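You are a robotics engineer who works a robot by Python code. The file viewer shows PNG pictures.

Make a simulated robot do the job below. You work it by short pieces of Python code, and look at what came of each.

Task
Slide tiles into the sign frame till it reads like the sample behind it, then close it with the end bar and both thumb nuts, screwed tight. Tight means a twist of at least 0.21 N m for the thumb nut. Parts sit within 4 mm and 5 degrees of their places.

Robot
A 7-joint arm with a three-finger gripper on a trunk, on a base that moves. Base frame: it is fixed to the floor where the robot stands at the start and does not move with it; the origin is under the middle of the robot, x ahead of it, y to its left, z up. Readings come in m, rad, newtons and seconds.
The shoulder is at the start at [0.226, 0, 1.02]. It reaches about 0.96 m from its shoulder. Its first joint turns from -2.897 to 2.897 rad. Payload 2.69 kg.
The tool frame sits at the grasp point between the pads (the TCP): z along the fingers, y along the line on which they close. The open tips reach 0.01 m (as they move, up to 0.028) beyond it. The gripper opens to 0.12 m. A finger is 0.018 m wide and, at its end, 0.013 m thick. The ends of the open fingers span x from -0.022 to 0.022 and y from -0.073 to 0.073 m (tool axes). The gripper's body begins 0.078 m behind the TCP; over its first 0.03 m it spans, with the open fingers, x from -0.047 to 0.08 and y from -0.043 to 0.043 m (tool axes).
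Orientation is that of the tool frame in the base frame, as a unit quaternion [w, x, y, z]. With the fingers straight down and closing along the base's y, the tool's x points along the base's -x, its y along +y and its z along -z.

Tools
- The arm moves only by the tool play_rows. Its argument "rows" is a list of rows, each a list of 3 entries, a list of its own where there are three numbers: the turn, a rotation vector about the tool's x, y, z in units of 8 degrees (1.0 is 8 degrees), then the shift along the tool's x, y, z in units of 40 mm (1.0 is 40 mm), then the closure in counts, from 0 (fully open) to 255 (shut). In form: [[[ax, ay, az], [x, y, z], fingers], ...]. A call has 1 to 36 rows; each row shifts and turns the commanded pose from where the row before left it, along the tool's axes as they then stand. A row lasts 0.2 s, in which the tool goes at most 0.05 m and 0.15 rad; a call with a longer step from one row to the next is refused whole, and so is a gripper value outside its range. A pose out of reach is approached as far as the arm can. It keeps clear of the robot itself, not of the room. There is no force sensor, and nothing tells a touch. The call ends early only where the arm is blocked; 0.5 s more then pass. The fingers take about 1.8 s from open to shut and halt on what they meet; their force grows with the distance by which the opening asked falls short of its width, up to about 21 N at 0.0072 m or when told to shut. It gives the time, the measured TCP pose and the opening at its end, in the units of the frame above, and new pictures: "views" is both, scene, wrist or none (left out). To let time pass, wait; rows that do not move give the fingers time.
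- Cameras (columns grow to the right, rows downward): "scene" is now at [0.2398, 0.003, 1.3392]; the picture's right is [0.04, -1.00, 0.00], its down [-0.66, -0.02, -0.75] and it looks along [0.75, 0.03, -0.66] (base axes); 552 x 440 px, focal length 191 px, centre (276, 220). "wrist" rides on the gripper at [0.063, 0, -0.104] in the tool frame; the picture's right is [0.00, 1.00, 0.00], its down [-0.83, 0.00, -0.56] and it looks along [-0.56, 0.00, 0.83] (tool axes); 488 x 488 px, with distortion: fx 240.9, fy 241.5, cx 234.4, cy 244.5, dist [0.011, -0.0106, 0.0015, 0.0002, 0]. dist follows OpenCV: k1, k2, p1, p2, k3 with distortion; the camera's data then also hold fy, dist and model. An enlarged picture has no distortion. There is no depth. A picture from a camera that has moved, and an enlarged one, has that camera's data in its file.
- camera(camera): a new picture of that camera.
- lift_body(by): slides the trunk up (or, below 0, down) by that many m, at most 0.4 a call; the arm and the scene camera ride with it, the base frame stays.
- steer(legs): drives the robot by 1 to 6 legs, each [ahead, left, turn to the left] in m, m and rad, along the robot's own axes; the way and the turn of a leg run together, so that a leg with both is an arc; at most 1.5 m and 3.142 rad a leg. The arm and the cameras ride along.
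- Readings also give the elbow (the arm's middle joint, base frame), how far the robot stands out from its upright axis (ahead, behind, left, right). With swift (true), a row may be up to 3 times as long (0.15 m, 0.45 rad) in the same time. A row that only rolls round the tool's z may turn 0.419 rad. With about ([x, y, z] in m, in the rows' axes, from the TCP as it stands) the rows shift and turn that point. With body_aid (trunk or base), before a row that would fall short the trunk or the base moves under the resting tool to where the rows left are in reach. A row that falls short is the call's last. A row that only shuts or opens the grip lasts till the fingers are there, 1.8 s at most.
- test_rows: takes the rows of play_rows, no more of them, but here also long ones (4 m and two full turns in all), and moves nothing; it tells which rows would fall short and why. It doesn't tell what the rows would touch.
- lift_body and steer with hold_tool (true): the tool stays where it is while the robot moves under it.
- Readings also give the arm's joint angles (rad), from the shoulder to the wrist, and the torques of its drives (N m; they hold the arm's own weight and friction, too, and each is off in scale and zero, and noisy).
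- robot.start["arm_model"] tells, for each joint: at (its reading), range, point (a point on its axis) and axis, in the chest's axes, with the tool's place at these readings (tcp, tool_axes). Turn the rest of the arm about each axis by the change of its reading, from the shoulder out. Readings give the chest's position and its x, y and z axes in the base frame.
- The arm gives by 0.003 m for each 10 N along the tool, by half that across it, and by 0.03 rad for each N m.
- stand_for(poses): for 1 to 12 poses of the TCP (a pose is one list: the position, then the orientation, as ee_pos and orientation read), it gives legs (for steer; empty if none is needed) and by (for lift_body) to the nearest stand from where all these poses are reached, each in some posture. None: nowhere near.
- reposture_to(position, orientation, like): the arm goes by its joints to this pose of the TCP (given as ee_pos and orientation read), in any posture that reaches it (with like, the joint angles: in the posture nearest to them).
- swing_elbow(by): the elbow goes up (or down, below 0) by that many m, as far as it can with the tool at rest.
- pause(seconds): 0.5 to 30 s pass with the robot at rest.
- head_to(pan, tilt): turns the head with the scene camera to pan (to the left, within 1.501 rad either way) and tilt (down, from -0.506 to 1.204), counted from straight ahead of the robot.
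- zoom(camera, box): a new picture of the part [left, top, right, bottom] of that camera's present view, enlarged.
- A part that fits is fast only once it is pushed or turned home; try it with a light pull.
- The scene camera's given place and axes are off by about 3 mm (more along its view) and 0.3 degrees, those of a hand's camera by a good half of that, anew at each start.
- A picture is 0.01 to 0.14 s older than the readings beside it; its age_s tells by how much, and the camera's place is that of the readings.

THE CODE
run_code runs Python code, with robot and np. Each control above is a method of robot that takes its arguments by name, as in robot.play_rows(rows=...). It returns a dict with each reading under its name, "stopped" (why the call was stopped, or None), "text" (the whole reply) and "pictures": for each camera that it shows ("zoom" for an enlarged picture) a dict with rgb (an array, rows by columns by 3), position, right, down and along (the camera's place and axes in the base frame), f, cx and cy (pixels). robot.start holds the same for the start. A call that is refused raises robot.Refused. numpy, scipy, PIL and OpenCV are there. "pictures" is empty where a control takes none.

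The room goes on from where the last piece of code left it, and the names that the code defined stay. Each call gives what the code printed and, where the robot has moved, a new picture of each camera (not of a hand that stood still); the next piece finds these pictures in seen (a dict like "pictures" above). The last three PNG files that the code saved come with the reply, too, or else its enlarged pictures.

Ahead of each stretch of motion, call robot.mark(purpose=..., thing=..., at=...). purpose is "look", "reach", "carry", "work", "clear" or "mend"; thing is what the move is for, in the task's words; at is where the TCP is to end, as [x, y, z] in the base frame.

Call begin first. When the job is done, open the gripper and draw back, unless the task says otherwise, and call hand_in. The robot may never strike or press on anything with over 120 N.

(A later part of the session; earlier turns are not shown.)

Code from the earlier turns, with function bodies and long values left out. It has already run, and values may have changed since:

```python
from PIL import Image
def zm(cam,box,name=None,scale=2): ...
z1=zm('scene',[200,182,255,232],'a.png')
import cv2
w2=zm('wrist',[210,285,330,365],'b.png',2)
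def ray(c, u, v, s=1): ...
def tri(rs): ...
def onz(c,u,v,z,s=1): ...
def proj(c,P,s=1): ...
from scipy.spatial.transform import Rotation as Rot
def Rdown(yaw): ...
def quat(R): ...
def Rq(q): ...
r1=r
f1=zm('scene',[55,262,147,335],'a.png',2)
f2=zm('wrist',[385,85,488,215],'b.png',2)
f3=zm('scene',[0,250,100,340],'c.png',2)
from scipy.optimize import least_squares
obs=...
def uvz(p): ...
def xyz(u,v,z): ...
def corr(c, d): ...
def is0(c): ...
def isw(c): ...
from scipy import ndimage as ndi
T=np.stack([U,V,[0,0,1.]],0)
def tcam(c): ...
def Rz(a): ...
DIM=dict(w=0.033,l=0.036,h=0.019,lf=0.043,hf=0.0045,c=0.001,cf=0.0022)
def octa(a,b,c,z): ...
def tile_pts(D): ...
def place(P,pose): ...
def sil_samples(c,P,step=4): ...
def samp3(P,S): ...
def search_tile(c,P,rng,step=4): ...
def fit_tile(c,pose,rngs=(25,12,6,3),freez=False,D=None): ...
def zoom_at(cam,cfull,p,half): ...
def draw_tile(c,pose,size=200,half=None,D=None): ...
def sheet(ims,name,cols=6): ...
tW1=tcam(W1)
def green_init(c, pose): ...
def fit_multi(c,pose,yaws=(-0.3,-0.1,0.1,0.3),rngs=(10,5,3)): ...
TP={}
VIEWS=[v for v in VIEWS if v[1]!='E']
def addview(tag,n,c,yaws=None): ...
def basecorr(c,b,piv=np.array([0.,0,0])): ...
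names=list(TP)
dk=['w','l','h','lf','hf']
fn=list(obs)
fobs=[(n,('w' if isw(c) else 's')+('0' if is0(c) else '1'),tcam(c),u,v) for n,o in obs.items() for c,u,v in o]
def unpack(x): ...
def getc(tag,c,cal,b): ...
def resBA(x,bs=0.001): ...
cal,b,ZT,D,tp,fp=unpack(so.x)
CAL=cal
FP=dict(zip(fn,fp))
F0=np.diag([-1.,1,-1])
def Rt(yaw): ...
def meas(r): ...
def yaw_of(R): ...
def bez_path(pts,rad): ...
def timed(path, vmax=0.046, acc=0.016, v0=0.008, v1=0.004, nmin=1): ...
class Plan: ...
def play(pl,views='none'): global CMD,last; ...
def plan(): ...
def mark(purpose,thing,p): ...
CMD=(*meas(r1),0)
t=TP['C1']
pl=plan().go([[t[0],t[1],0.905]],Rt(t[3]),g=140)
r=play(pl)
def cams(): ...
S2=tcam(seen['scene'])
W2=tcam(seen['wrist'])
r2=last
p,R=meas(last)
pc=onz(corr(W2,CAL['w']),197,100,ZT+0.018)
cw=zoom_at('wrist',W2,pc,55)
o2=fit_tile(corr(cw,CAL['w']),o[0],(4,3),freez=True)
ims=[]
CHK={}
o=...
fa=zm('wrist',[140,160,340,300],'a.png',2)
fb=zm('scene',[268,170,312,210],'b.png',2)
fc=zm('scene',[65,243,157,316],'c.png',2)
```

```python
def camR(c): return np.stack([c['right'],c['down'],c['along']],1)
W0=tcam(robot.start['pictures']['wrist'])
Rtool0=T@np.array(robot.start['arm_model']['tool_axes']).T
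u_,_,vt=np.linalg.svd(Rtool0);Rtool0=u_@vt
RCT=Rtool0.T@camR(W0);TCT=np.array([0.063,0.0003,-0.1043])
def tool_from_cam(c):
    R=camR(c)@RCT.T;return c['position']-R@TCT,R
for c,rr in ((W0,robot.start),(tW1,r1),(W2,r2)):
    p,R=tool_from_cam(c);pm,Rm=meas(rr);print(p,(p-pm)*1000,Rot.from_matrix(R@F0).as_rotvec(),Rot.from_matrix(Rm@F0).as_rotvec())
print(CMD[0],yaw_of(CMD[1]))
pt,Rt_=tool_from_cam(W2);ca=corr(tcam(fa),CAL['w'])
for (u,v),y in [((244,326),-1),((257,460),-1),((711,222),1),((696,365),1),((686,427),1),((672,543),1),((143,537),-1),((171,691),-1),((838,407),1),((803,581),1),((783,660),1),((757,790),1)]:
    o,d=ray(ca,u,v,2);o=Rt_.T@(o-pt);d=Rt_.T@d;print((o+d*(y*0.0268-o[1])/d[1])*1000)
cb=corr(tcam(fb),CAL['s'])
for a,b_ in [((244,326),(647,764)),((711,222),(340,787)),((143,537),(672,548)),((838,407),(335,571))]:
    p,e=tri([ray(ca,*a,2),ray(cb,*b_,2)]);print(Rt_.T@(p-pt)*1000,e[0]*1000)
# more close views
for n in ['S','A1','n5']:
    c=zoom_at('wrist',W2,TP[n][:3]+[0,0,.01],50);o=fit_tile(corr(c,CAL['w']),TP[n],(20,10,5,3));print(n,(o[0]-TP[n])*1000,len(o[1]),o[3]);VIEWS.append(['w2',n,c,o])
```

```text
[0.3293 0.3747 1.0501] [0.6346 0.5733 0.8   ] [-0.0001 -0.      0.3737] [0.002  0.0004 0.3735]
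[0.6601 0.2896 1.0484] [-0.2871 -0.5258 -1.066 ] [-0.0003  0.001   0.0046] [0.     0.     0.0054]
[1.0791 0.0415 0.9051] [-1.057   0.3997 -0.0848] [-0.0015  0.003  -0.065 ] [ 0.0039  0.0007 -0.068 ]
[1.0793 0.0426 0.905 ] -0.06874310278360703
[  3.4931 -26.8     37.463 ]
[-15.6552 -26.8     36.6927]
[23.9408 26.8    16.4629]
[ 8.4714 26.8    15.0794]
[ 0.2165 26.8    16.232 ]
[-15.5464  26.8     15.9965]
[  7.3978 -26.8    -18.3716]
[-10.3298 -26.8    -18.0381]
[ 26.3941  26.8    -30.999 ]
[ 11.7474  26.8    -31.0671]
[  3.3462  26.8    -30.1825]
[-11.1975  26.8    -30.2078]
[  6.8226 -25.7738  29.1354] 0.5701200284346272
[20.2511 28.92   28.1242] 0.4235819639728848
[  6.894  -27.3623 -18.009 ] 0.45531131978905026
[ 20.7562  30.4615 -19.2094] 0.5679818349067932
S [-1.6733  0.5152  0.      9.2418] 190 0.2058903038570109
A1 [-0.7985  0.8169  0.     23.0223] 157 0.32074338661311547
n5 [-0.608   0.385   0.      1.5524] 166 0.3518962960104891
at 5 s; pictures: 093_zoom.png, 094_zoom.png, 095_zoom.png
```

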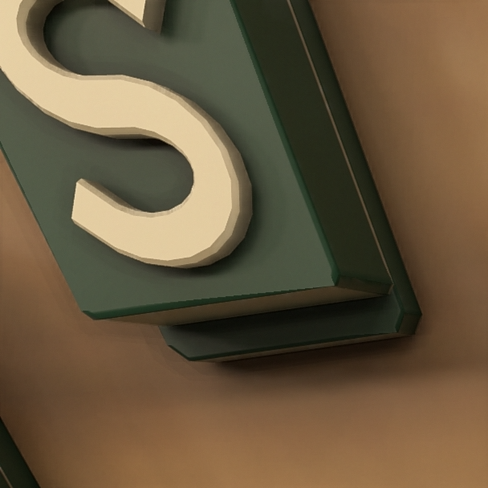

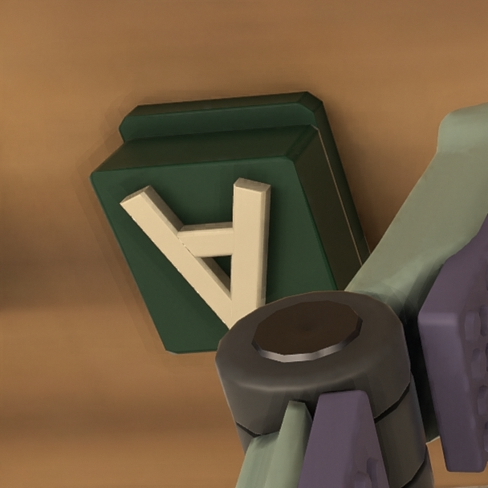

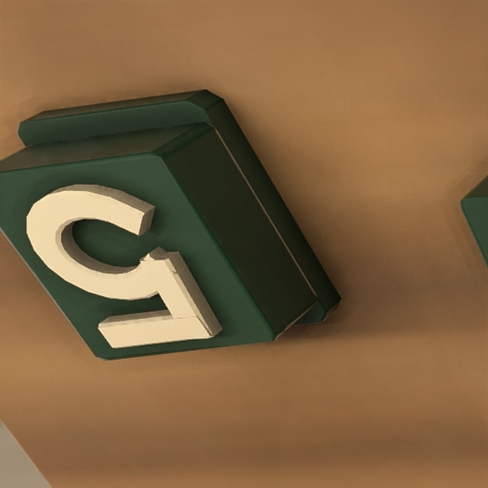

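```python
def onvert(c,u,v,p,s=2):
    o,d=ray(c,u,v,s);t_=((p[:2]-o[:2])@d[:2])/(d[:2]@d[:2]);return (o+d*t_)[2]
A=FP['A'];print(A,FP['Ab'])
c=corr(tcam(f2),CAL['w']);print([onvert(c,*q,A) for q in [(326,131),(354,134),(389,137)]])
c=corr(tcam(w2),CAL['w']);print([onvert(c,*q,A) for q in [(255,333),(255,354),(254,385)]])
c=corr(tcam(z1),CAL['s']);print([onvert(c,*q,A) for q in [(395,849),(391,826),(386,796)]])
c=corr(tcam(f1),CAL['s']);print([onvert(c,*q,A) for q in [(578,809),(556,796),(528,780)]])
fe=zm('scene',[112,252,146,280],'a.png',2)
ff=zm('scene',[95,190,165,235],'b.png',2)
```

```text
[0.6132 0.5026 0.8338] [0.6135 0.5035 0.8166]
[np.float64(0.8176429981391342), np.float64(0.8249195520613438), np.float64(0.8335221592591204)]
[np.float64(0.8194142862572096), np.float64(0.8261064119742482), np.float64(0.8357026513001738)]
[np.float64(0.8177994759847709), np.float64(0.8246718758472984), np.float64(0.8334974508922361)]
[np.float64(0.8175036254836907), np.float64(0.8249573500352646), np.float64(0.8341088878953486)]
at 5 s; pictures: a.png, b.png
```

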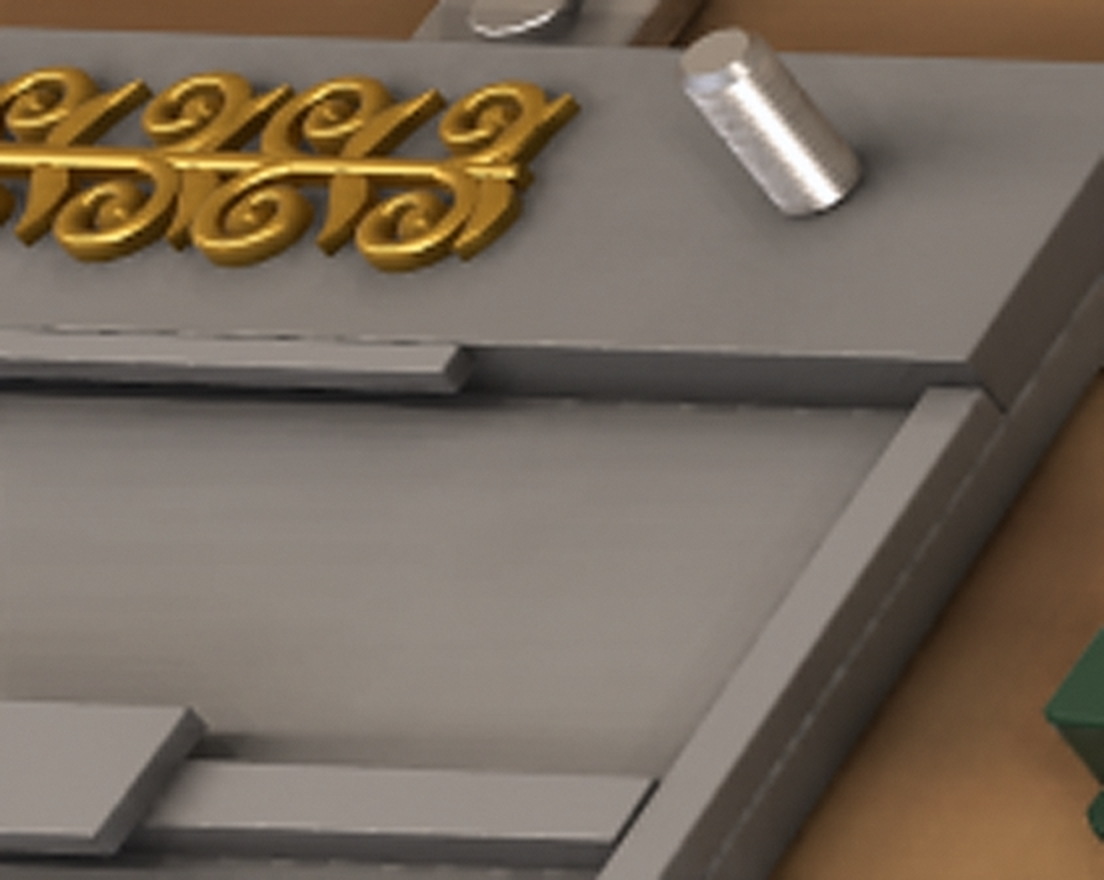

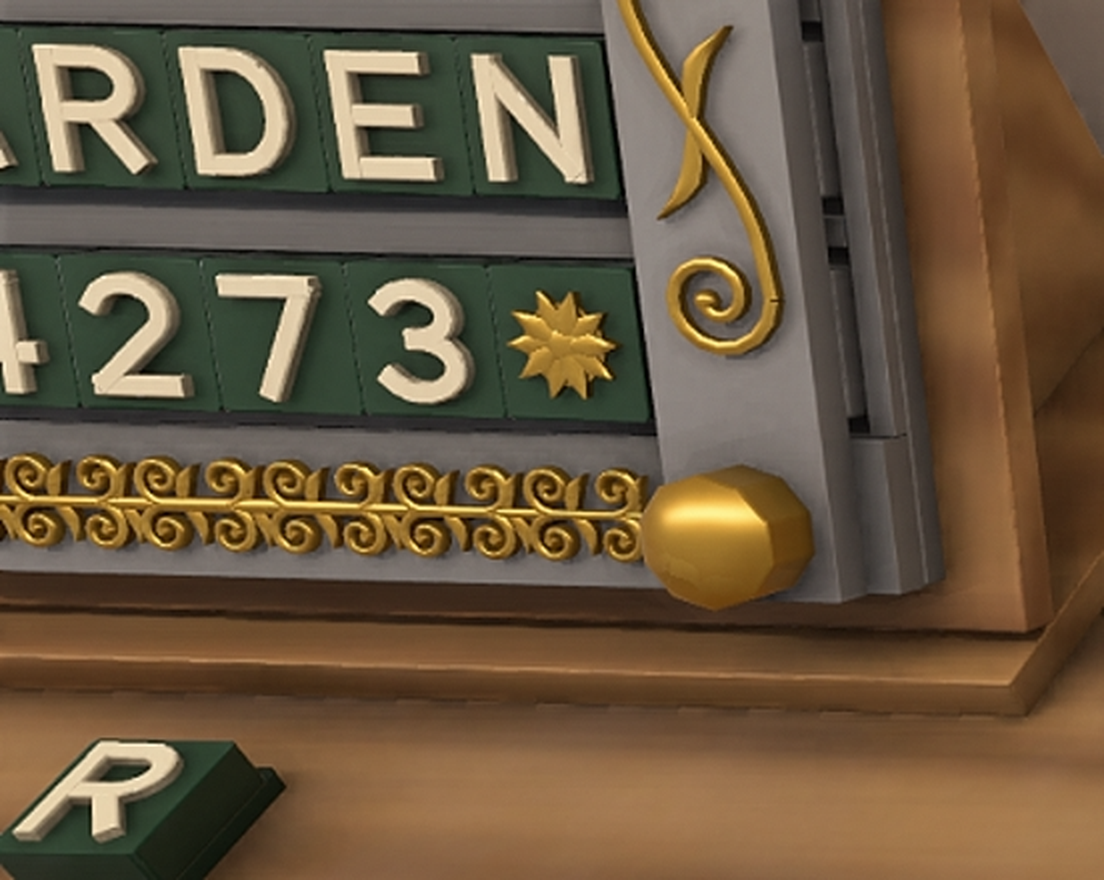

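```python
GC=np.array([-0.001,0.002,0.028])   # middle between the pad tips, in the tool frame as the wrist camera gives it
def wcam(): return tcam(robot.camera(camera='wrist')['pictures']['wrist'])
def to_cmd(pgoal,Rgoal,Wnow):
    # command that brings the camera-derived tool pose to the goal
    p,R=tool_from_cam(Wnow)
    return CMD[0]+(pgoal-p),Rgoal@R.T@CMD[1]
def grasp_pose(t,depth=0.007):
    R=Rt(t[3]);return np.array([t[0],t[1],t[2]+DIM['h']-depth])-R@GC,R
pg,Rg=to_cmd(*grasp_pose(TP['C1']),W2);print(pg,Rot.from_matrix(Rg@F0).as_rotvec())
mark('reach','tile C',pg)
pl=plan().go([pg+[0,0,0.04],pg],Rg,rad=0.025,span=(0,0.6),acc=0.008)
r=play(pl)
W=wcam();p,R=tool_from_cam(W);print((p-grasp_pose(TP['C1'])[0])*1000,Rot.from_matrix(R@F0).as_rotvec())
c=zoom_at('wrist',W,TP['C1'][:3]+[0,0,.01],70);cc=corr(c,CAL['w']);o=fit_tile(cc,TP['C1'],(20,10,5,3));print(o[0],o[3]);o2=fit_tile(cc,o[0],(4,3),freez=True);print(o2[0],o2[3])
VIEWS.append(['w3','C1b',c,o]);VIEWS.append(['w2','C1b',cw,fit_tile(corr(cw,CAL['w']),TP['C1'],(5,3))]);VIEWS.append(['s2','C1b',*CHK['C1']])
sheet([draw_tile(cc,o[0],600,240)],'a.png',1)
S=tcam(robot.camera(camera='scene')['pictures']['scene'])
c=zoom_at('scene',S,TP['C1'][:3]+[0,0,.02],16);Image.fromarray(c['rgb']).resize((1104,880),Image.LANCZOS).save('b.png')
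```

```text
[1.0237 0.0208 0.8554] [ 0.0013 -0.0031 -0.196 ]
t=7.0 rows=6 stop=None p=[1.0234 0.0221 0.8557] err=[-0.3033  1.3288  0.3221] rot=[-0.003  0.003  0.002] w=0.0536 tq=[-0.76, 20.34, -9.88, -1.87, -0.06, -0.03, -0.08]
[-0.386   2.3319  0.3939] [-0.001  -0.0013 -0.195 ]
[ 1.0246  0.0219  0.8164 -0.1956] 1.7985322928794754
[ 1.024   0.0224  0.8186 -0.1947] 0.4932227551553836
at 7 s; pictures: scene, wrist, a.png, b.png
```

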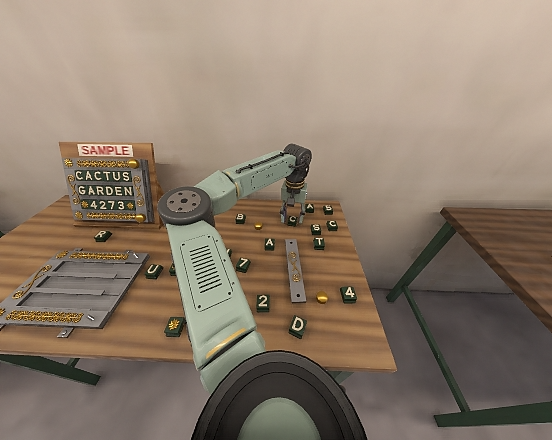

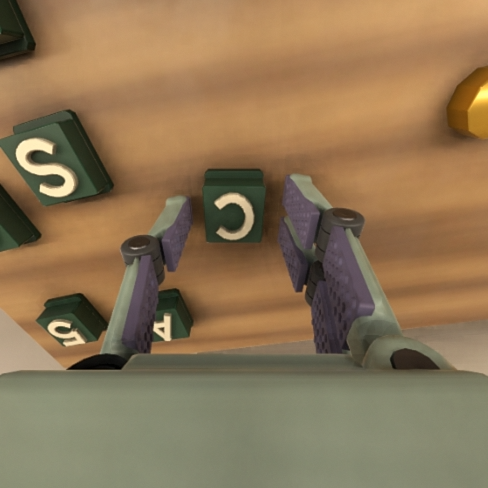

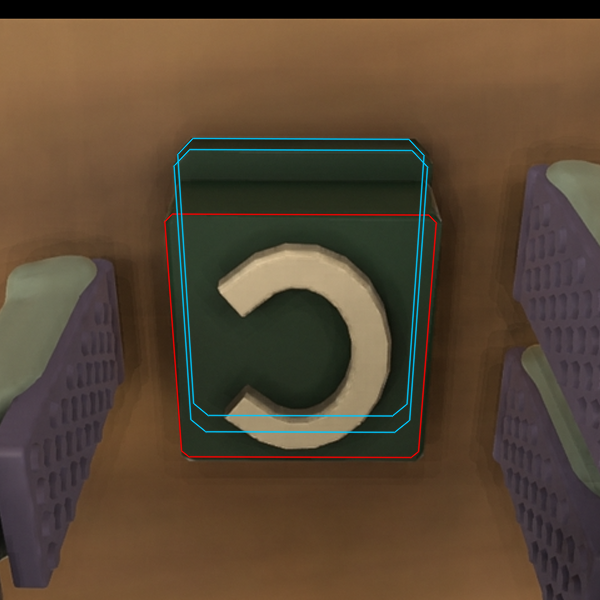

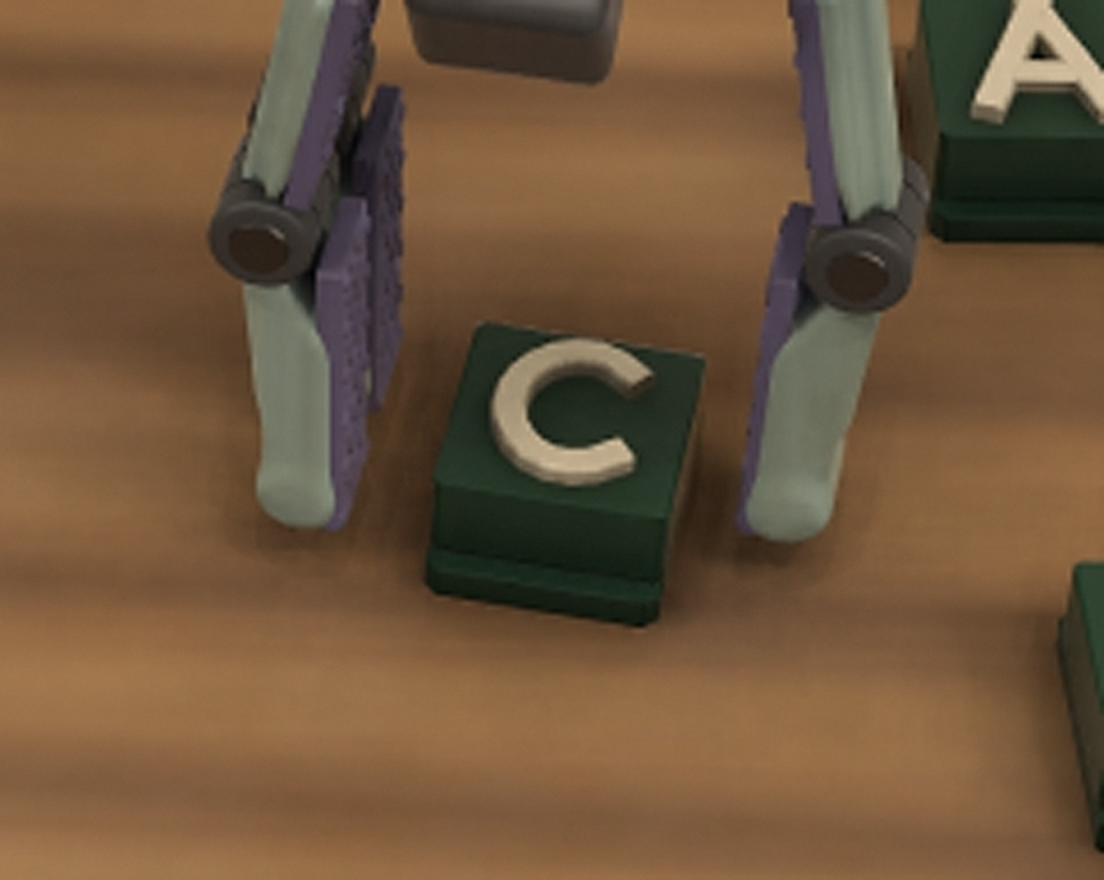

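```python
W3=W;S3=S;fg=c
for n in ['S','n5']:
    c=zoom_at('wrist',W3,TP[n][:3]+[0,0,.01],60);o=fit_tile(corr(c,CAL['w']),TP[n],(20,10,5,3));print(n,(o[0]-TP[n])*1000,len(o[1]),o[3]);VIEWS.append(['w3',n,c,o])
TP['C1b']=TP['C1'];TP['C1']=TP.pop('C1old')
def runBA(extra_sd=None):
    global names
    names=sorted(set(v[1] for v in VIEWS));tags=sorted(set(v[0] for v in VIEWS if v[0][0]=='w'))
    nb=21+3*len(names)+3*len(fn)
    def rs(x):
        cal,b,z,D,tp,fp=unpack(x[:nb]);ex=x[nb:nb+6*len(tags)].reshape(-1,6);eb=x[-2:];Pm=tile_pts(D);out=[]
        def gc(tag,c):
            c=corr(c,cal[tag[0]]+(ex[tags.index(tag)] if tag in tags else 0));return basecorr(c,b) if tag[1]=='0' else c
        for tag,n,c,o in VIEWS:
            t=tp[names.index(n)];S,q=o[1],o[2]
            out.append((((proj(gc(tag,c),place(samp3(Pm,S),[t[0],t[1],z,t[2]]))-q)*S[:,3:5]).sum(1)+eb[0 if tag[0]=='s' else 1])/0.5*np.sqrt(8/len(S)))
        for n,tag,c,u,v in fobs: out.append((proj(gc(tag,c),fp[fn.index(n)],2)[0]-[u,v])/4)
        out+=[cal['s']/[.002,.002,.004,.004,.004,.004],cal['w']/[.0015,.0015,.002,.0025,.0025,.0025],b/0.001,ex.ravel()/np.tile([extra_sd]*3+[extra_sd*4]*3,len(tags)),eb/0.5]
        return np.concatenate(out)
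    x0=np.r_[CAL['s'],CAL['w'],0,0,0,ZT,[DIM[k] for k in dk],np.array([[TP[n][0],TP[n][1],TP[n][3]] for n in names]).ravel(),np.array([FP[n] for n in fn]).ravel(),np.zeros(6*len(tags)+2)]
    so=least_squares(rs,x0,loss='soft_l1',x_scale=np.r_[np.ones(len(x0)-2)*1e-3,.3,.3],max_nfev=12)
    o=unpack(so.x[:nb]);print('cost',so.cost,o[0],o[1],o[2],{k:round(float(v),5) for k,v in o[3].items()},'edge bias',so.x[-2:]);print(dict(zip(tags,so.x[nb:-2].reshape(-1,6)*1000)))
    return o
oa=runBA(1e-5);ob=runBA(0.0005)
```

```text
S [-2.3926  0.7508  0.      7.7448] 276 0.6515785863385812
n5 [-1.0201 -0.15    0.     -4.8054] 155 0.6299864892964744
cost 704.079186633455 {'s': array([-0.0008, -0.0001,  0.0005, -0.0043, -0.0006,  0.0006]), 'w': array([-0.0002,  0.0004,  0.0002, -0.0028,  0.0025,  0.0022])} [-0.0002 -0.0003  0.0001] 0.8166907063047132 {'w': 0.03393, 'l': 0.0361, 'h': 0.0182, 'lf': 0.04416, 'hf': 0.00528, 'c': 0.001, 'cf': 0.0022} edge bias [-0.1834 -0.1986]
{'w0': array([ 0.0013, -0.007 ,  0.0015,  0.1887,  0.0126,  0.0138]), 'w1': array([ 0.0008,  0.1116, -0.0116, -0.0136, -0.0058, -0.0088]), 'w2': array([ 0.0137, -0.0574, -0.004 ,  0.0177, -0.0012,  0.0686]), 'w3': array([-0.1575,  0.0493,  0.5633, -0.0317, -0.0018, -0.0353])}
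cost 414.12162180522705 {'s': array([-0.001 ,  0.0003,  0.0011, -0.0041, -0.001 ,  0.0006]), 'w': array([-0.0001,  0.0002,  0.0007, -0.0028,  0.0018,  0.0027])} [ 0.0007 -0.0003 -0.0001] 0.8171523729387452 {'w': 0.03396, 'l': 0.03608, 'h': 0.01827, 'lf': 0.04404, 'hf': 0.00538, 'c': 0.001, 'cf': 0.0022} edge bias [-0.3331 -0.7398]
{'w0': array([ 0.04  , -0.0675,  0.2736,  0.7883,  0.6422,  0.5518]), 'w1': array([ 0.0308, -0.0811, -0.5168, -0.6971,  0.521 , -1.0336]), 'w2': array([-0.0052, -0.0272, -0.2653, -0.7248, -0.1201,  2.9439]), 'w3': array([-0.1398,  0.2141,  0.8233, -0.5768, -0.1023, -0.1465])}
at 7 s; pictures: 104_zoom.png, 105_zoom.png
```

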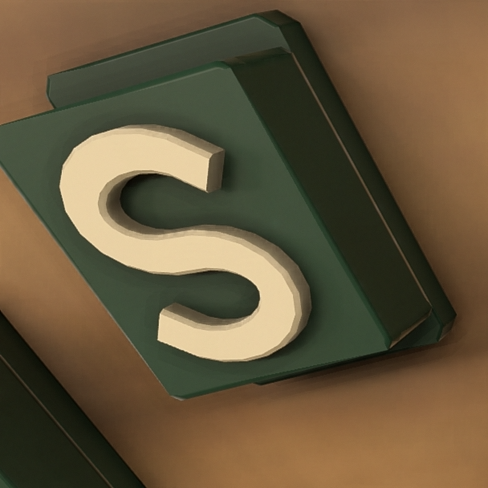

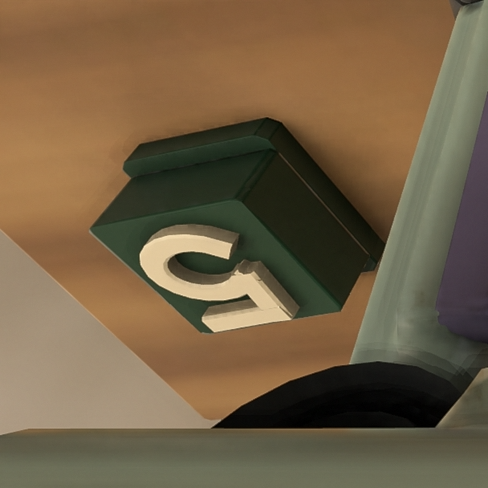

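```python
CAL=ob[0];DIM.update(ob[3]);ZT=ob[2]
for n,t in zip(names,ob[4]): TP[n]=np.array([t[0],t[1],ZT,t[2]])
FP=dict(zip(fn,ob[5]));TP['C1']=TP['C1b']
fa3=dict(tcam(fa));fa3.update({k:W3[k] for k in('position','right','down','along')});ca=corr(fa3,CAL['w']);cb=corr(fg,CAL['s'])
pt,Rt_=tool_from_cam(W3)
for a,b_ in [((244,326),(740,531)),((711,222),(343,528)),((672,543),(381,410))]:
    p,e=tri([ray(ca,*a,2),ray(cb,*b_,2)]);print('tip',p,Rt_.T@(p-pt)*1000,e[0]*1000)
vw=[v for v in VIEWS if v[0]=='w3' and v[1]=='C1b'][0];cc=corr(vw[2],CAL['w'])
o2=fit_tile(cc,vw[3][0],(5,3),freez=True);print('wrist only',o2[0],Rt_.T@(o2[0][:3]+[0,0,DIM['h']]-pt)*1000)
Pm=place(tile_pts(DIM),o2[0]);uv=proj(cc,Pm)
for i,b_ in [(3,(436,479)),(4,(668,517)),(0,(483,323)),(7,(704,354))]:
    p,e=tri([ray(cc,*uv[i]),ray(cb,*b_,2)]);print('tile top',p,Rt_.T@(p-pt)*1000,e[0]*1000)
print(FP)
```

```text
tip [ 1.0122 -0.0022  0.8256] [  6.0554 -25.8653  30.2862] 0.3552370173166928
tip [1.0097 0.0543 0.8267] [19.4943 29.0655 29.1047] 0.17353273920166198
tip [1.0778 0.0484 0.7895] [-48.4566  36.605   66.468 ] 0.8723489009313337
wrist only [ 1.0247  0.0221  0.8174 -0.1957] [-1.5078  0.3863 20.177 ]
tile top [1.0098 0.0412 0.8364] [16.7716 16.2997 19.4597] 0.012101097597910261
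tile top [1.0041 0.0092 0.8353] [ 16.1814 -16.185   20.5355] 0.5843085510399054
tile top [1.0463 0.0342 0.8344] [-20.4018  16.4423  21.4628] 0.07542304609655182
tile top [1.04   0.0023 0.8348] [-20.3234 -16.0027  21.0985] 0.3221316113762521
{'A': array([0.6134, 0.5016, 0.8349]), 'Ab': array([0.6137, 0.5024, 0.8179]), 'B': array([0.6508, 0.5033, 0.8332]), 'L0': array([0.6543, 0.5551, 0.8337]), 'L1n': array([0.6917, 0.5523, 0.8362]), 'L1f': array([0.7063, 0.5546, 0.8341]), 'L2n': array([0.7444, 0.5536, 0.8345]), 'L2f': array([0.758 , 0.5538, 0.8346]), 'S1': array([0.6304, 0.5294, 0.8563]), 'C': array([0.8014, 0.5027, 0.8327]), 'r1n': array([0.6959, 0.5081, 0.8314]), 'r1f': array([0.7021, 0.5076, 0.832 ])}
at 7 s; pictures: none, as the robot has not moved
```

```python
GC=np.array([-0.0012,0.0017,0.030])
GOPEN=145;GHOLD=198
HT=np.array([GC[0],GC[1],GC[2]-0.007+DIM['h']])  # tile's bottom centre in the tool frame when held
pg2=CMD[0]+CMD[1]@np.array([0,-0.0013,-0.0026])
mark('reach','tile C',pg2)
pl=plan();pl.step(pg2,pl.R,GOPEN);pl.grip(GHOLD);r=play(pl)
bay=np.array([0.7261+0.0525,0.531,0.8345+0.008]);Rb=Rt(0.004);ph=bay-Rb@HT
mark('carry','tile C',ph)
pl=plan().go([[*pl.p[:2],0.925],[*ph[:2],0.925],ph],Rb,rad=[0.05,0.035],span=(0.15,0.8))
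r=play(pl)
```

```text
t=7.9 rows=2 stop=None p=[1.0241 0.02   0.857 ] err=[ 0.6679  0.5217 -0.9758] rot=[-0.003  0.003  0.002] w=0.0342 tq=[-0.93, 19.71, -9.55, -1.62, -0.07, 0.05, -0.06]
t=11.7 rows=17 stop=None p=[0.7769 0.5289 0.8838] err=[-0.5396 -0.368   0.0316] rot=[ 0.0023 -0.0016 -0.0025] w=0.0342 tq=[-1.23, 19.77, -10.22, -0.83, -0.03, 0.16, -0.1]
at 12 s; pictures: scene, wrist
```

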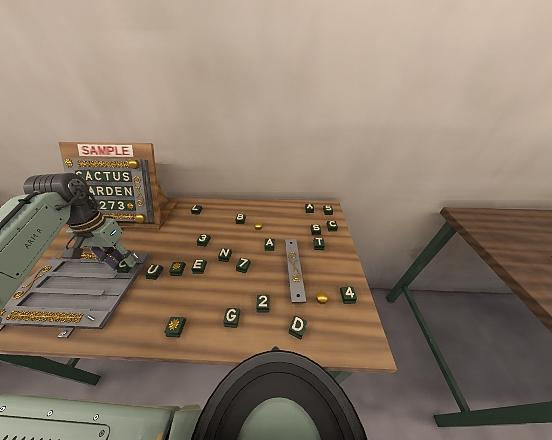

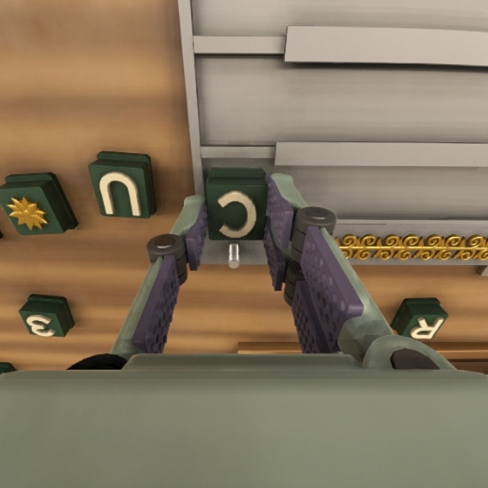

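```python
W4=tcam(seen['wrist']);S4=tcam(seen['scene'])
h1=tcam(zm('wrist',[165,125,315,275],'a.png',2))
h2=tcam(zm('wrist',[150,0,430,280],'b.png',2))
h3=tcam(zm('scene',[100,245,155,289],'c.png',2))
```

```text
at 12 s; pictures: a.png, b.png, c.png
```

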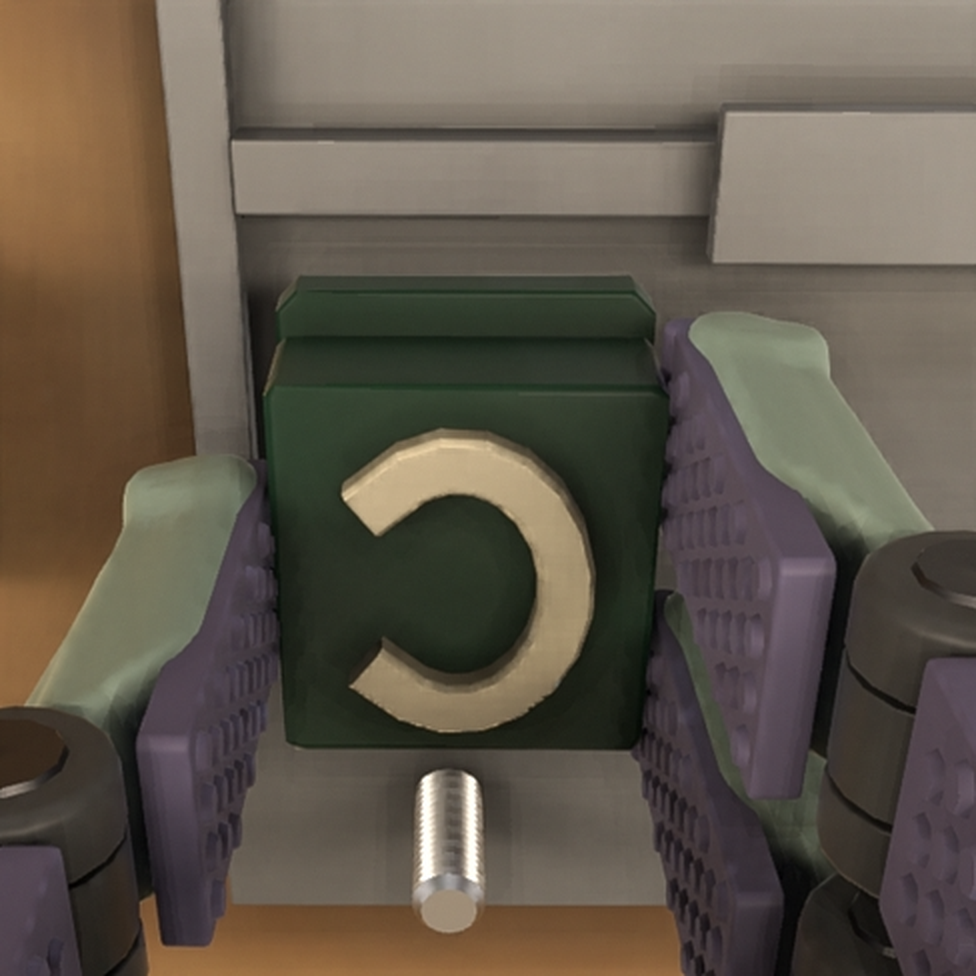

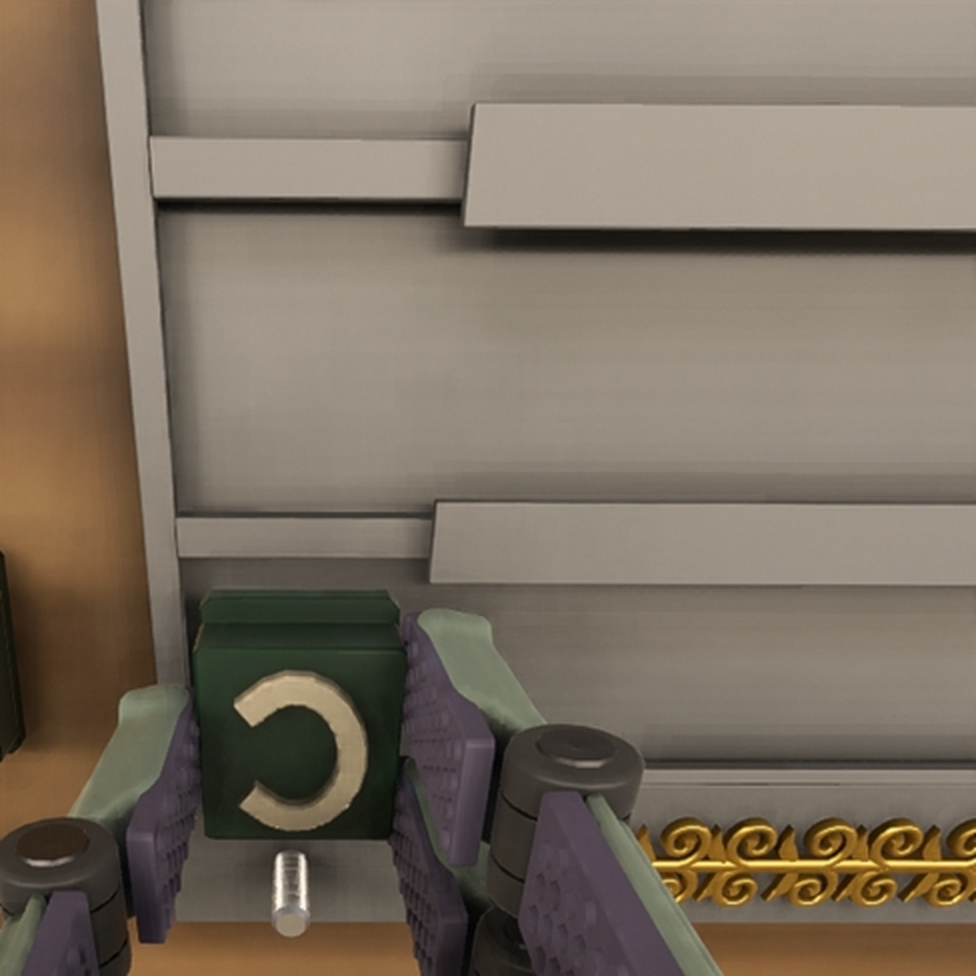

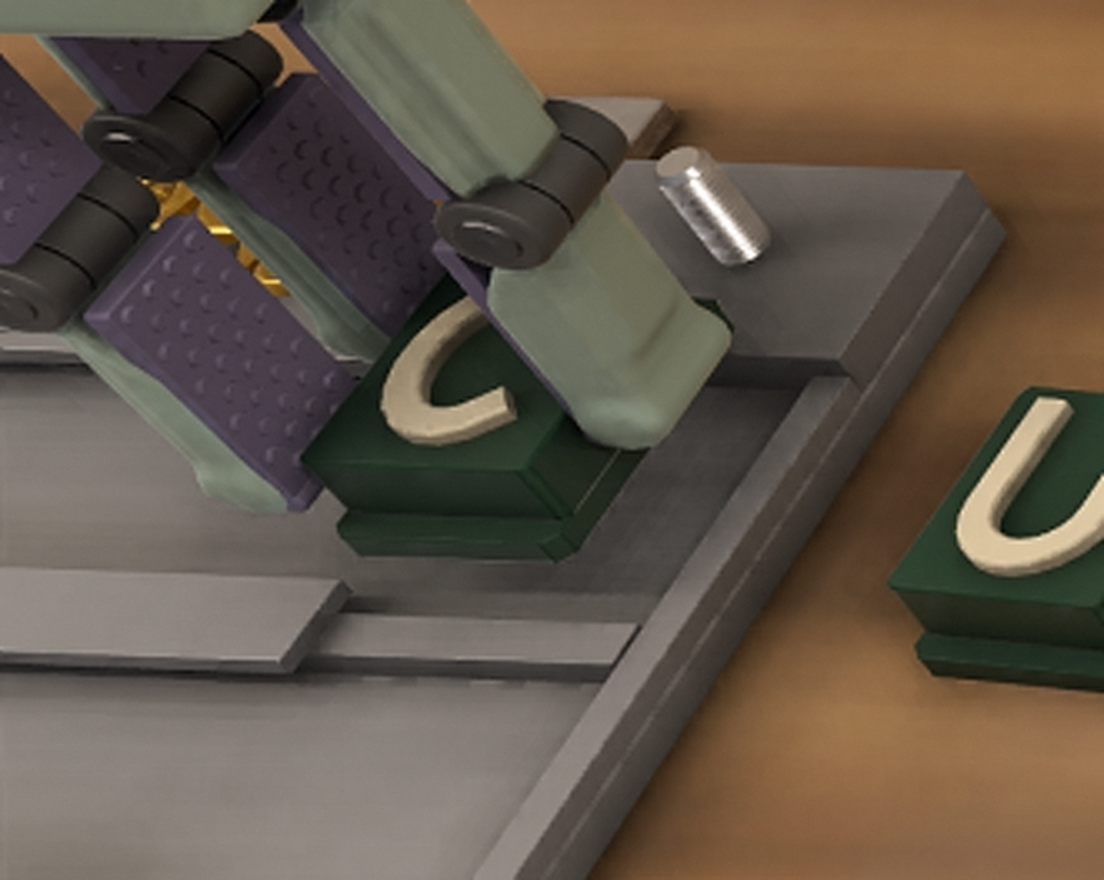

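```python
FD=dict(P=0.0525,rw=0.0033,lw=0.0072,H=0.1127,bl=0.0245,br=-0.0215,be=-0.027,zr=-0.003,sa=0.0957,sh=0.022,bL=0.228,zm=-0.004)
def fpts(D):
    P,rw,lw=D['P'],D['rw'],D['lw']
    return dict(A=(-D['H'],D['be'],0),A2=(D['H'],D['be'],0),B=(-1.5*P+rw,D['be'],0),C=(1.5*P-rw,D['be'],0),L0=(-1.5*P+lw,D['bl'],0),L3=(1.5*P-lw,D['bl'],0),
      L1n=(-P/2-lw,D['bl'],0),L1f=(-P/2+lw,D['bl'],0),L2n=(P/2-lw,D['bl'],0),L2f=(P/2+lw,D['bl'],0),
      r1n=(-P/2-rw,D['br'],D['zr']),r1f=(-P/2+rw,D['br'],D['zr']),r2n=(P/2-rw,D['br'],D['zr']),r2f=(P/2+rw,D['br'],D['zr']),
      S1=(-D['sa'],0,D['sh']),S2=(D['sa'],0,D['sh']),E1n=(-P/2-lw,D['bL'],0),E1f=(-P/2+lw,D['bL'],0),E2n=(P/2-lw,D['bL'],0),E2f=(P/2+lw,D['bL'],0),E0=(-1.5*P+lw,D['bL'],0),E3=(1.5*P-lw,D['bL'],0))
FV=dict(z1=('s',tcam(z1)),w2=('w',tcam(w2)),f1=('s',tcam(f1)),f2=('w',tcam(f2)),f3=('s',tcam(f3)),fc=('s',tcam(fc)),h1=('w',h1),h2=('w',h2))
grp=dict(z1='s0',w2='w0',f1='s1',f2='w1',f3='s1',fc='s1',h1='w4',h2='w4')
FO=[]
for n,o in obs.items():
    if n=='Ab':continue
    for c,u,v in o:
        k=[k for k,cc in dict(z1=z1,w2=w2,f1=f1,f2=f2,f3=f3).items() if cc is c][0];FO.append((k,n,u,v,4))
FO+=[('h1','r2n',233,141,1.5),('h1','r2f',237,215,1.5),('h1','L2n',724,111,1.5),('h1','L2f',713,263,1.5),('h1','S2',448,910,1.5),
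('h2','r1n',151,137,1.5),('h2','r1f',155,199,1.5),('h2','L1n',476,104,1.5),('h2','L1f',465,226,1.5),('h2','r2n',177,517,1.5),('h2','r2f',179,557,1.5),('h2','L2n',436,502,1.5),('h2','L2f',431,583,1.5),
('fc','A2',1003,135,3),('fc','C',927,248,3),('fc','S2',831,132,3),('fc','L3',726,251,3),('fc','L2f',629,379,3),('fc','L2n',594,428,3),('fc','L1f',482,576,3),('fc','L1n',441,632,3),('fc','L0',313,800,3),('fc','B',533,828,3),
('z1','S2',766,189,4),('z1','A2',901,249,4),('f3','E1n',305,410,3),('f3','E1f',352,367,3),('f3','E2n',473,251,3),('f3','E2f',517,211,3),('f3','E0',164,545,3),('f3','E3',623,110,3)]
fk=[k for k in FD if k!='zm'];gs=sorted(set(grp.values()))
def fres(x):
    D=dict(FD);D.update(zip(fk,x[4:4+len(fk)]));ex=x[4+len(fk):].reshape(-1,6);Q=fpts(D);out=[]
    for k,n,u,v,s in FO:
        c=corr(FV[k][1],CAL[FV[k][0]]+ex[gs.index(grp[k])]);out.append((proj(c,place(np.array([Q[n]]),x[:4]),2)[0]-[u,v])/s)
    out.append(ex.ravel()/np.tile([.0007]*3+[.0015]*3,len(gs)));return np.concatenate(out)
so=least_squares(fres,np.r_[0.7261,0.5295,0.8345,0.004,[FD[k] for k in fk],np.zeros(6*len(gs))],loss='soft_l1',x_scale=1e-3)
FR=so.x[:4].copy();FD.update(zip(fk,so.x[4:4+len(fk)]));print(FR,{k:round(float(v)*1000,2) for k,v in FD.items()});print(dict(zip(gs,so.x[4+len(fk):].reshape(-1,6)*1000)))
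print([(FO[i][:2],np.round(so.fun[2*i:2*i+2]*FO[i][4],1)) for i in range(len(FO)) if np.abs(so.fun[2*i:2*i+2]).max()>1.2])
```

```text
[ 0.7252  0.5292  0.8346 -0.0011] {'P': 52.07, 'rw': 3.42, 'lw': 6.85, 'H': 111.62, 'bl': 25.28, 'br': -20.7, 'be': -26.82, 'zr': -3.28, 'sa': 95.08, 'sh': 22.46, 'bL': 227.3, 'zm': -4.0}
{'s0': array([ 0.0537, -0.1355,  0.0084,  0.5293,  0.1064,  0.0555]), 's1': array([ 0.0048,  0.0348, -0.0898,  0.1083, -0.299 , -0.0098]), 'w0': array([-0.1801,  0.032 ,  0.0074,  0.0296, -0.4186,  0.1001]), 'w1': array([ 0.3136, -0.014 , -0.3161,  0.0736,  0.9693, -0.0091]), 'w4': array([-0.1161, -0.1592,  0.3924,  0.2812, -0.2728,  0.2569])}
[(('z1', 'A'), array([-5.1, -0.6])), (('w2', 'B'), array([-1.1,  9.6])), (('w2', 'L1n'), array([ 5.3, -2.9])), (('h1', 'L2n'), array([2. , 0.8]))]
at 12 s; pictures: none, as the robot has not moved
```

```python
def fedges(D):
    P,rw,lw,bl,br,zr=[D[k] for k in('P','rw','lw','bl','br','zr')];E=[]
    # (p0,p1,point inside the bright face)
    for s in(-1,1):
        c=s*P/2
        for e in(-1,1):
            E.append(((c+e*lw,bl+.002,0),(c+e*lw,bl+.085,0),(c,bl+.02,0)))
            E.append(((c+e*rw,br+.002,zr),(c+e*rw,bl-.005,zr),(c,0,zr)))
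        E.append(((c-lw+.001,bl,0),(c+lw-.001,bl,0),(c,bl+.02,0)))
        E.append(((c-rw+.0007,br,zr),(c+rw-.0007,br,zr),(c,0,zr)))
        E.append(((s*(1.5*P-lw),bl+.002,0),(s*(1.5*P-lw),bl+.085,0),(s*1.5*P,bl+.02,0)))
        E.append(((s*(1.5*P-rw),br+.002,0),(s*(1.5*P-rw),bl-.005,0),(s*(1.5*P+.01),0,0)))
    return np.array(E)
def prep(c):
    if '_L' not in c:
        im=c['rgb'].astype(float);c['_L']=ndi.gaussian_filter(im.mean(2),0.6)
        for i,k in enumerate(('_R','_G','_B')): c[k]=ndi.gaussian_filter(im[...,i],0.8)
def prof(c,key,p,n,s): return ndi.map_coordinates(c[key],[p[:,1:2]+n[:,1:2]*s,p[:,0:1]+n[:,0:1]*s],order=1,mode='nearest')
def peak(g,sc,s,hw=6):
    k=sc.argmax(1);d=np.zeros(len(k))
    for a in range(len(k)):
        lo=max(k[a]-hw,0);w_=np.clip(g[a,lo:k[a]+hw+1],0,None)**2;d[a]=(w_*s[lo:k[a]+hw+1]).sum()/(w_.sum()+1e-9)
    return d,sc[np.arange(len(k)),k]
def search_frame(c,tf,rng,D=None):
    prep(c);E=fedges(D or FD);H,W=c['_L'].shape;I=[];
    for i,(a,b_,m) in enumerate(E):
        k=max(3,int(np.linalg.norm(a-b_)/0.002));I+=[(i,t) for t in (np.arange(k)+.5)/k]
    I=np.array(I);ii=I[:,0].astype(int);t=I[:,1:2];X=E[ii,0]*(1-t)+E[ii,1]*t
    p=proj(c,tf(X));tg=proj(c,tf(E[ii,1]))-proj(c,tf(E[ii,0]));n=np.stack([tg[:,1],-tg[:,0]],1);n/=np.linalg.norm(n,axis=1)[:,None]
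    n*=np.sign(((p-proj(c,tf(E[ii,2])))*n).sum(1))[:,None]
    s=np.arange(-rng-3,rng+3.01,0.25);m=rng+4
    ok=(p[:,0]>m)&(p[:,0]<W-m)&(p[:,1]>m)&(p[:,1]<H-m)
    L=prof(c,'_L',p,n,s);R=prof(c,'_R',p,n,s);G=prof(c,'_G',p,n,s);B=prof(c,'_B',p,n,s)
    g=-np.gradient(np.log(L+10),axis=1)*4
    grey=(R>G)&(G>B)&(R<1.35*B+4)
    sc=g*(np.roll(grey&(L>60),10,1)&np.roll(grey,-6,1));sc[:,:12]=0;sc[:,-12:]=0
    d,v=peak(g,sc,s,5);ok&=v>0.02
    return I[ok],n[ok],(p+n*d[:,None])[ok]
def pose6(x):
    R=Rz(x[3])@Rot.from_rotvec([x[4],x[5],0]).as_matrix();return lambda X:X@R.T+x[:3]
def fit_frame(cs,x,rngs=(10,5,2.5),freeD=()):
    x=np.r_[x[:4],0,0];D=dict(FD)
    for rng in rngs:
        M=[search_frame(c,pose6(x),rng,D) for c in cs]
        def rs(y):
            D2=dict(D);D2.update(zip(freeD,y[6:]));E=fedges(D2);out=[]
            for c,(I,n,q) in zip(cs,M):
                ii=I[:,0].astype(int);t=I[:,1:2];out.append(((proj(c,pose6(y)(E[ii,0]*(1-t)+E[ii,1]*t))-q)*n).sum(1))
            return np.concatenate(out+[y[4:6]/0.002,[(y[2]-FR[2])/0.002]])
        so=least_squares(rs,np.r_[x,[D[k] for k in freeD]],loss='cauchy',f_scale=max(rng/5,.5),x_scale=1e-3);x=so.x[:6];D.update(zip(freeD,so.x[6:]))
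    return x,D,M,float(np.median(np.abs(so.fun)))
# held tile: silhouette against anything that is not green
def search_held(c,P,rng):
    prep(c);S=sil_samples(c,P,5);p=proj(c,samp3(P,S));n=S[:,3:5];s=np.arange(-rng-4,rng+4.01,0.25)
    R=prof(c,'_R',p,n,s);G=prof(c,'_G',p,n,s);F=R-G;g=ndi.gaussian_filter1d(np.gradient(F,axis=1),1.5,axis=1)
    sc=g*((np.roll(F,12,1)<-2)&(np.roll(F,-12,1)>0.5)&(np.roll(R,-12,1)<170));sc[:,:16]=0;sc[:,-16:]=0
    d,v=peak(g,sc,s,8);ok=v>0.3
    return S[ok],(p+n*d[:,None])[ok]
def fit_held(c,x,rngs=(20,10,5,2.5)):
    P0_=tile_pts(DIM);x=np.array(x,float);top=np.array([0,0,DIM['h']])
    for rng in rngs:
        S,q=search_held(c,pose6(x)(P0_),rng);X=samp3(P0_,S)
        def rs(y): return np.r_[((proj(c,pose6(y)(X))-q)*S[:,3:5]).sum(1)-0.3,y[4]/0.01,y[5]/0.01]
        so=least_squares(rs,x,loss='cauchy',f_scale=max(rng/5,.6),x_scale=[1e-3]*3+[.03]*3);x=so.x
    return x,S,q,float(np.median(np.abs(so.fun)))
def overlay(c,fr=None,tl=None,pts=None,s=2):
    im=cv2.resize(c['rgb'],None,fx=s,fy=s,interpolation=cv2.INTER_CUBIC)
    I=lambda q:np.round(q*16).astype(np.int32)
    if fr is not None:
        for a,b_,m in fedges(FD): cv2.polylines(im,[I(proj(c,pose6(fr)(np.array([a,b_])),s))],False,(255,0,0),1,cv2.LINE_AA,4)
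    if tl is not None:
        q=proj(c,pose6(tl)(tile_pts(DIM)),s)
        for a in(0,16,24): cv2.polylines(im,[I(q[a:a+8])],True,(255,255,0) if a==0 else (0,200,255),1,cv2.LINE_AA,4)
    for q in (pts if pts is not None else []): cv2.circle(im,tuple(int(k) for k in I((q+.5)*s-.5)),24,(255,0,255),-1,cv2.LINE_AA,4)
    return im
c1=corr(h1,CAL['w']);c2=corr(h2,CAL['w'])
x,D,M,e=fit_frame([c1,c2],FR,freeD=('rw','lw','zr','bl','br'));print(x,e,{k:round(float(v)*1000,2) for k,v in D.items()},[len(m[0]) for m in M])
FD.update(D)
pt,Rt_=tool_from_cam(W4);xt,S,q,e=fit_held(c1,np.r_[pt+Rt_@HT,yaw_of(Rt_),0,0]);print(xt,e,len(S),'in tool',Rt_.T@(xt[:3]-pt)*1000)
print('tile in frame',Rz(x[3]).T@(xt[:3]-x[:3])*1000,xt[3:]-x[3:])
Image.fromarray(overlay(c1,x,xt,np.r_[q,M[0][2]])).save('a.png');Image.fromarray(overlay(c2,x,xt,M[1][2])).save('b.png')
```

```text
[ 0.7231  8.5351  0.8346  0.0003 -0.     -0.0004] 0.15715417064298656 {'P': 52.07, 'rw': 3.43, 'lw': 6.94, 'H': 111.62, 'bl': -7980.58, 'br': -8026.69, 'be': -26.82, 'zr': -3.78, 'sa': 95.08, 'sh': 22.46, 'bL': 227.3, 'zm': -4.0} [68, 271]
[0.778  0.5307 0.8443 0.0053 0.0076 0.0833] 0.3288942912338914 151 in tool [-0.8436  2.0194 40.8193]
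tile in frame [   52.8742 -8004.3398     9.6628] [0.0051 0.0076 0.0836]
at 12 s; pictures: a.png, b.png
```

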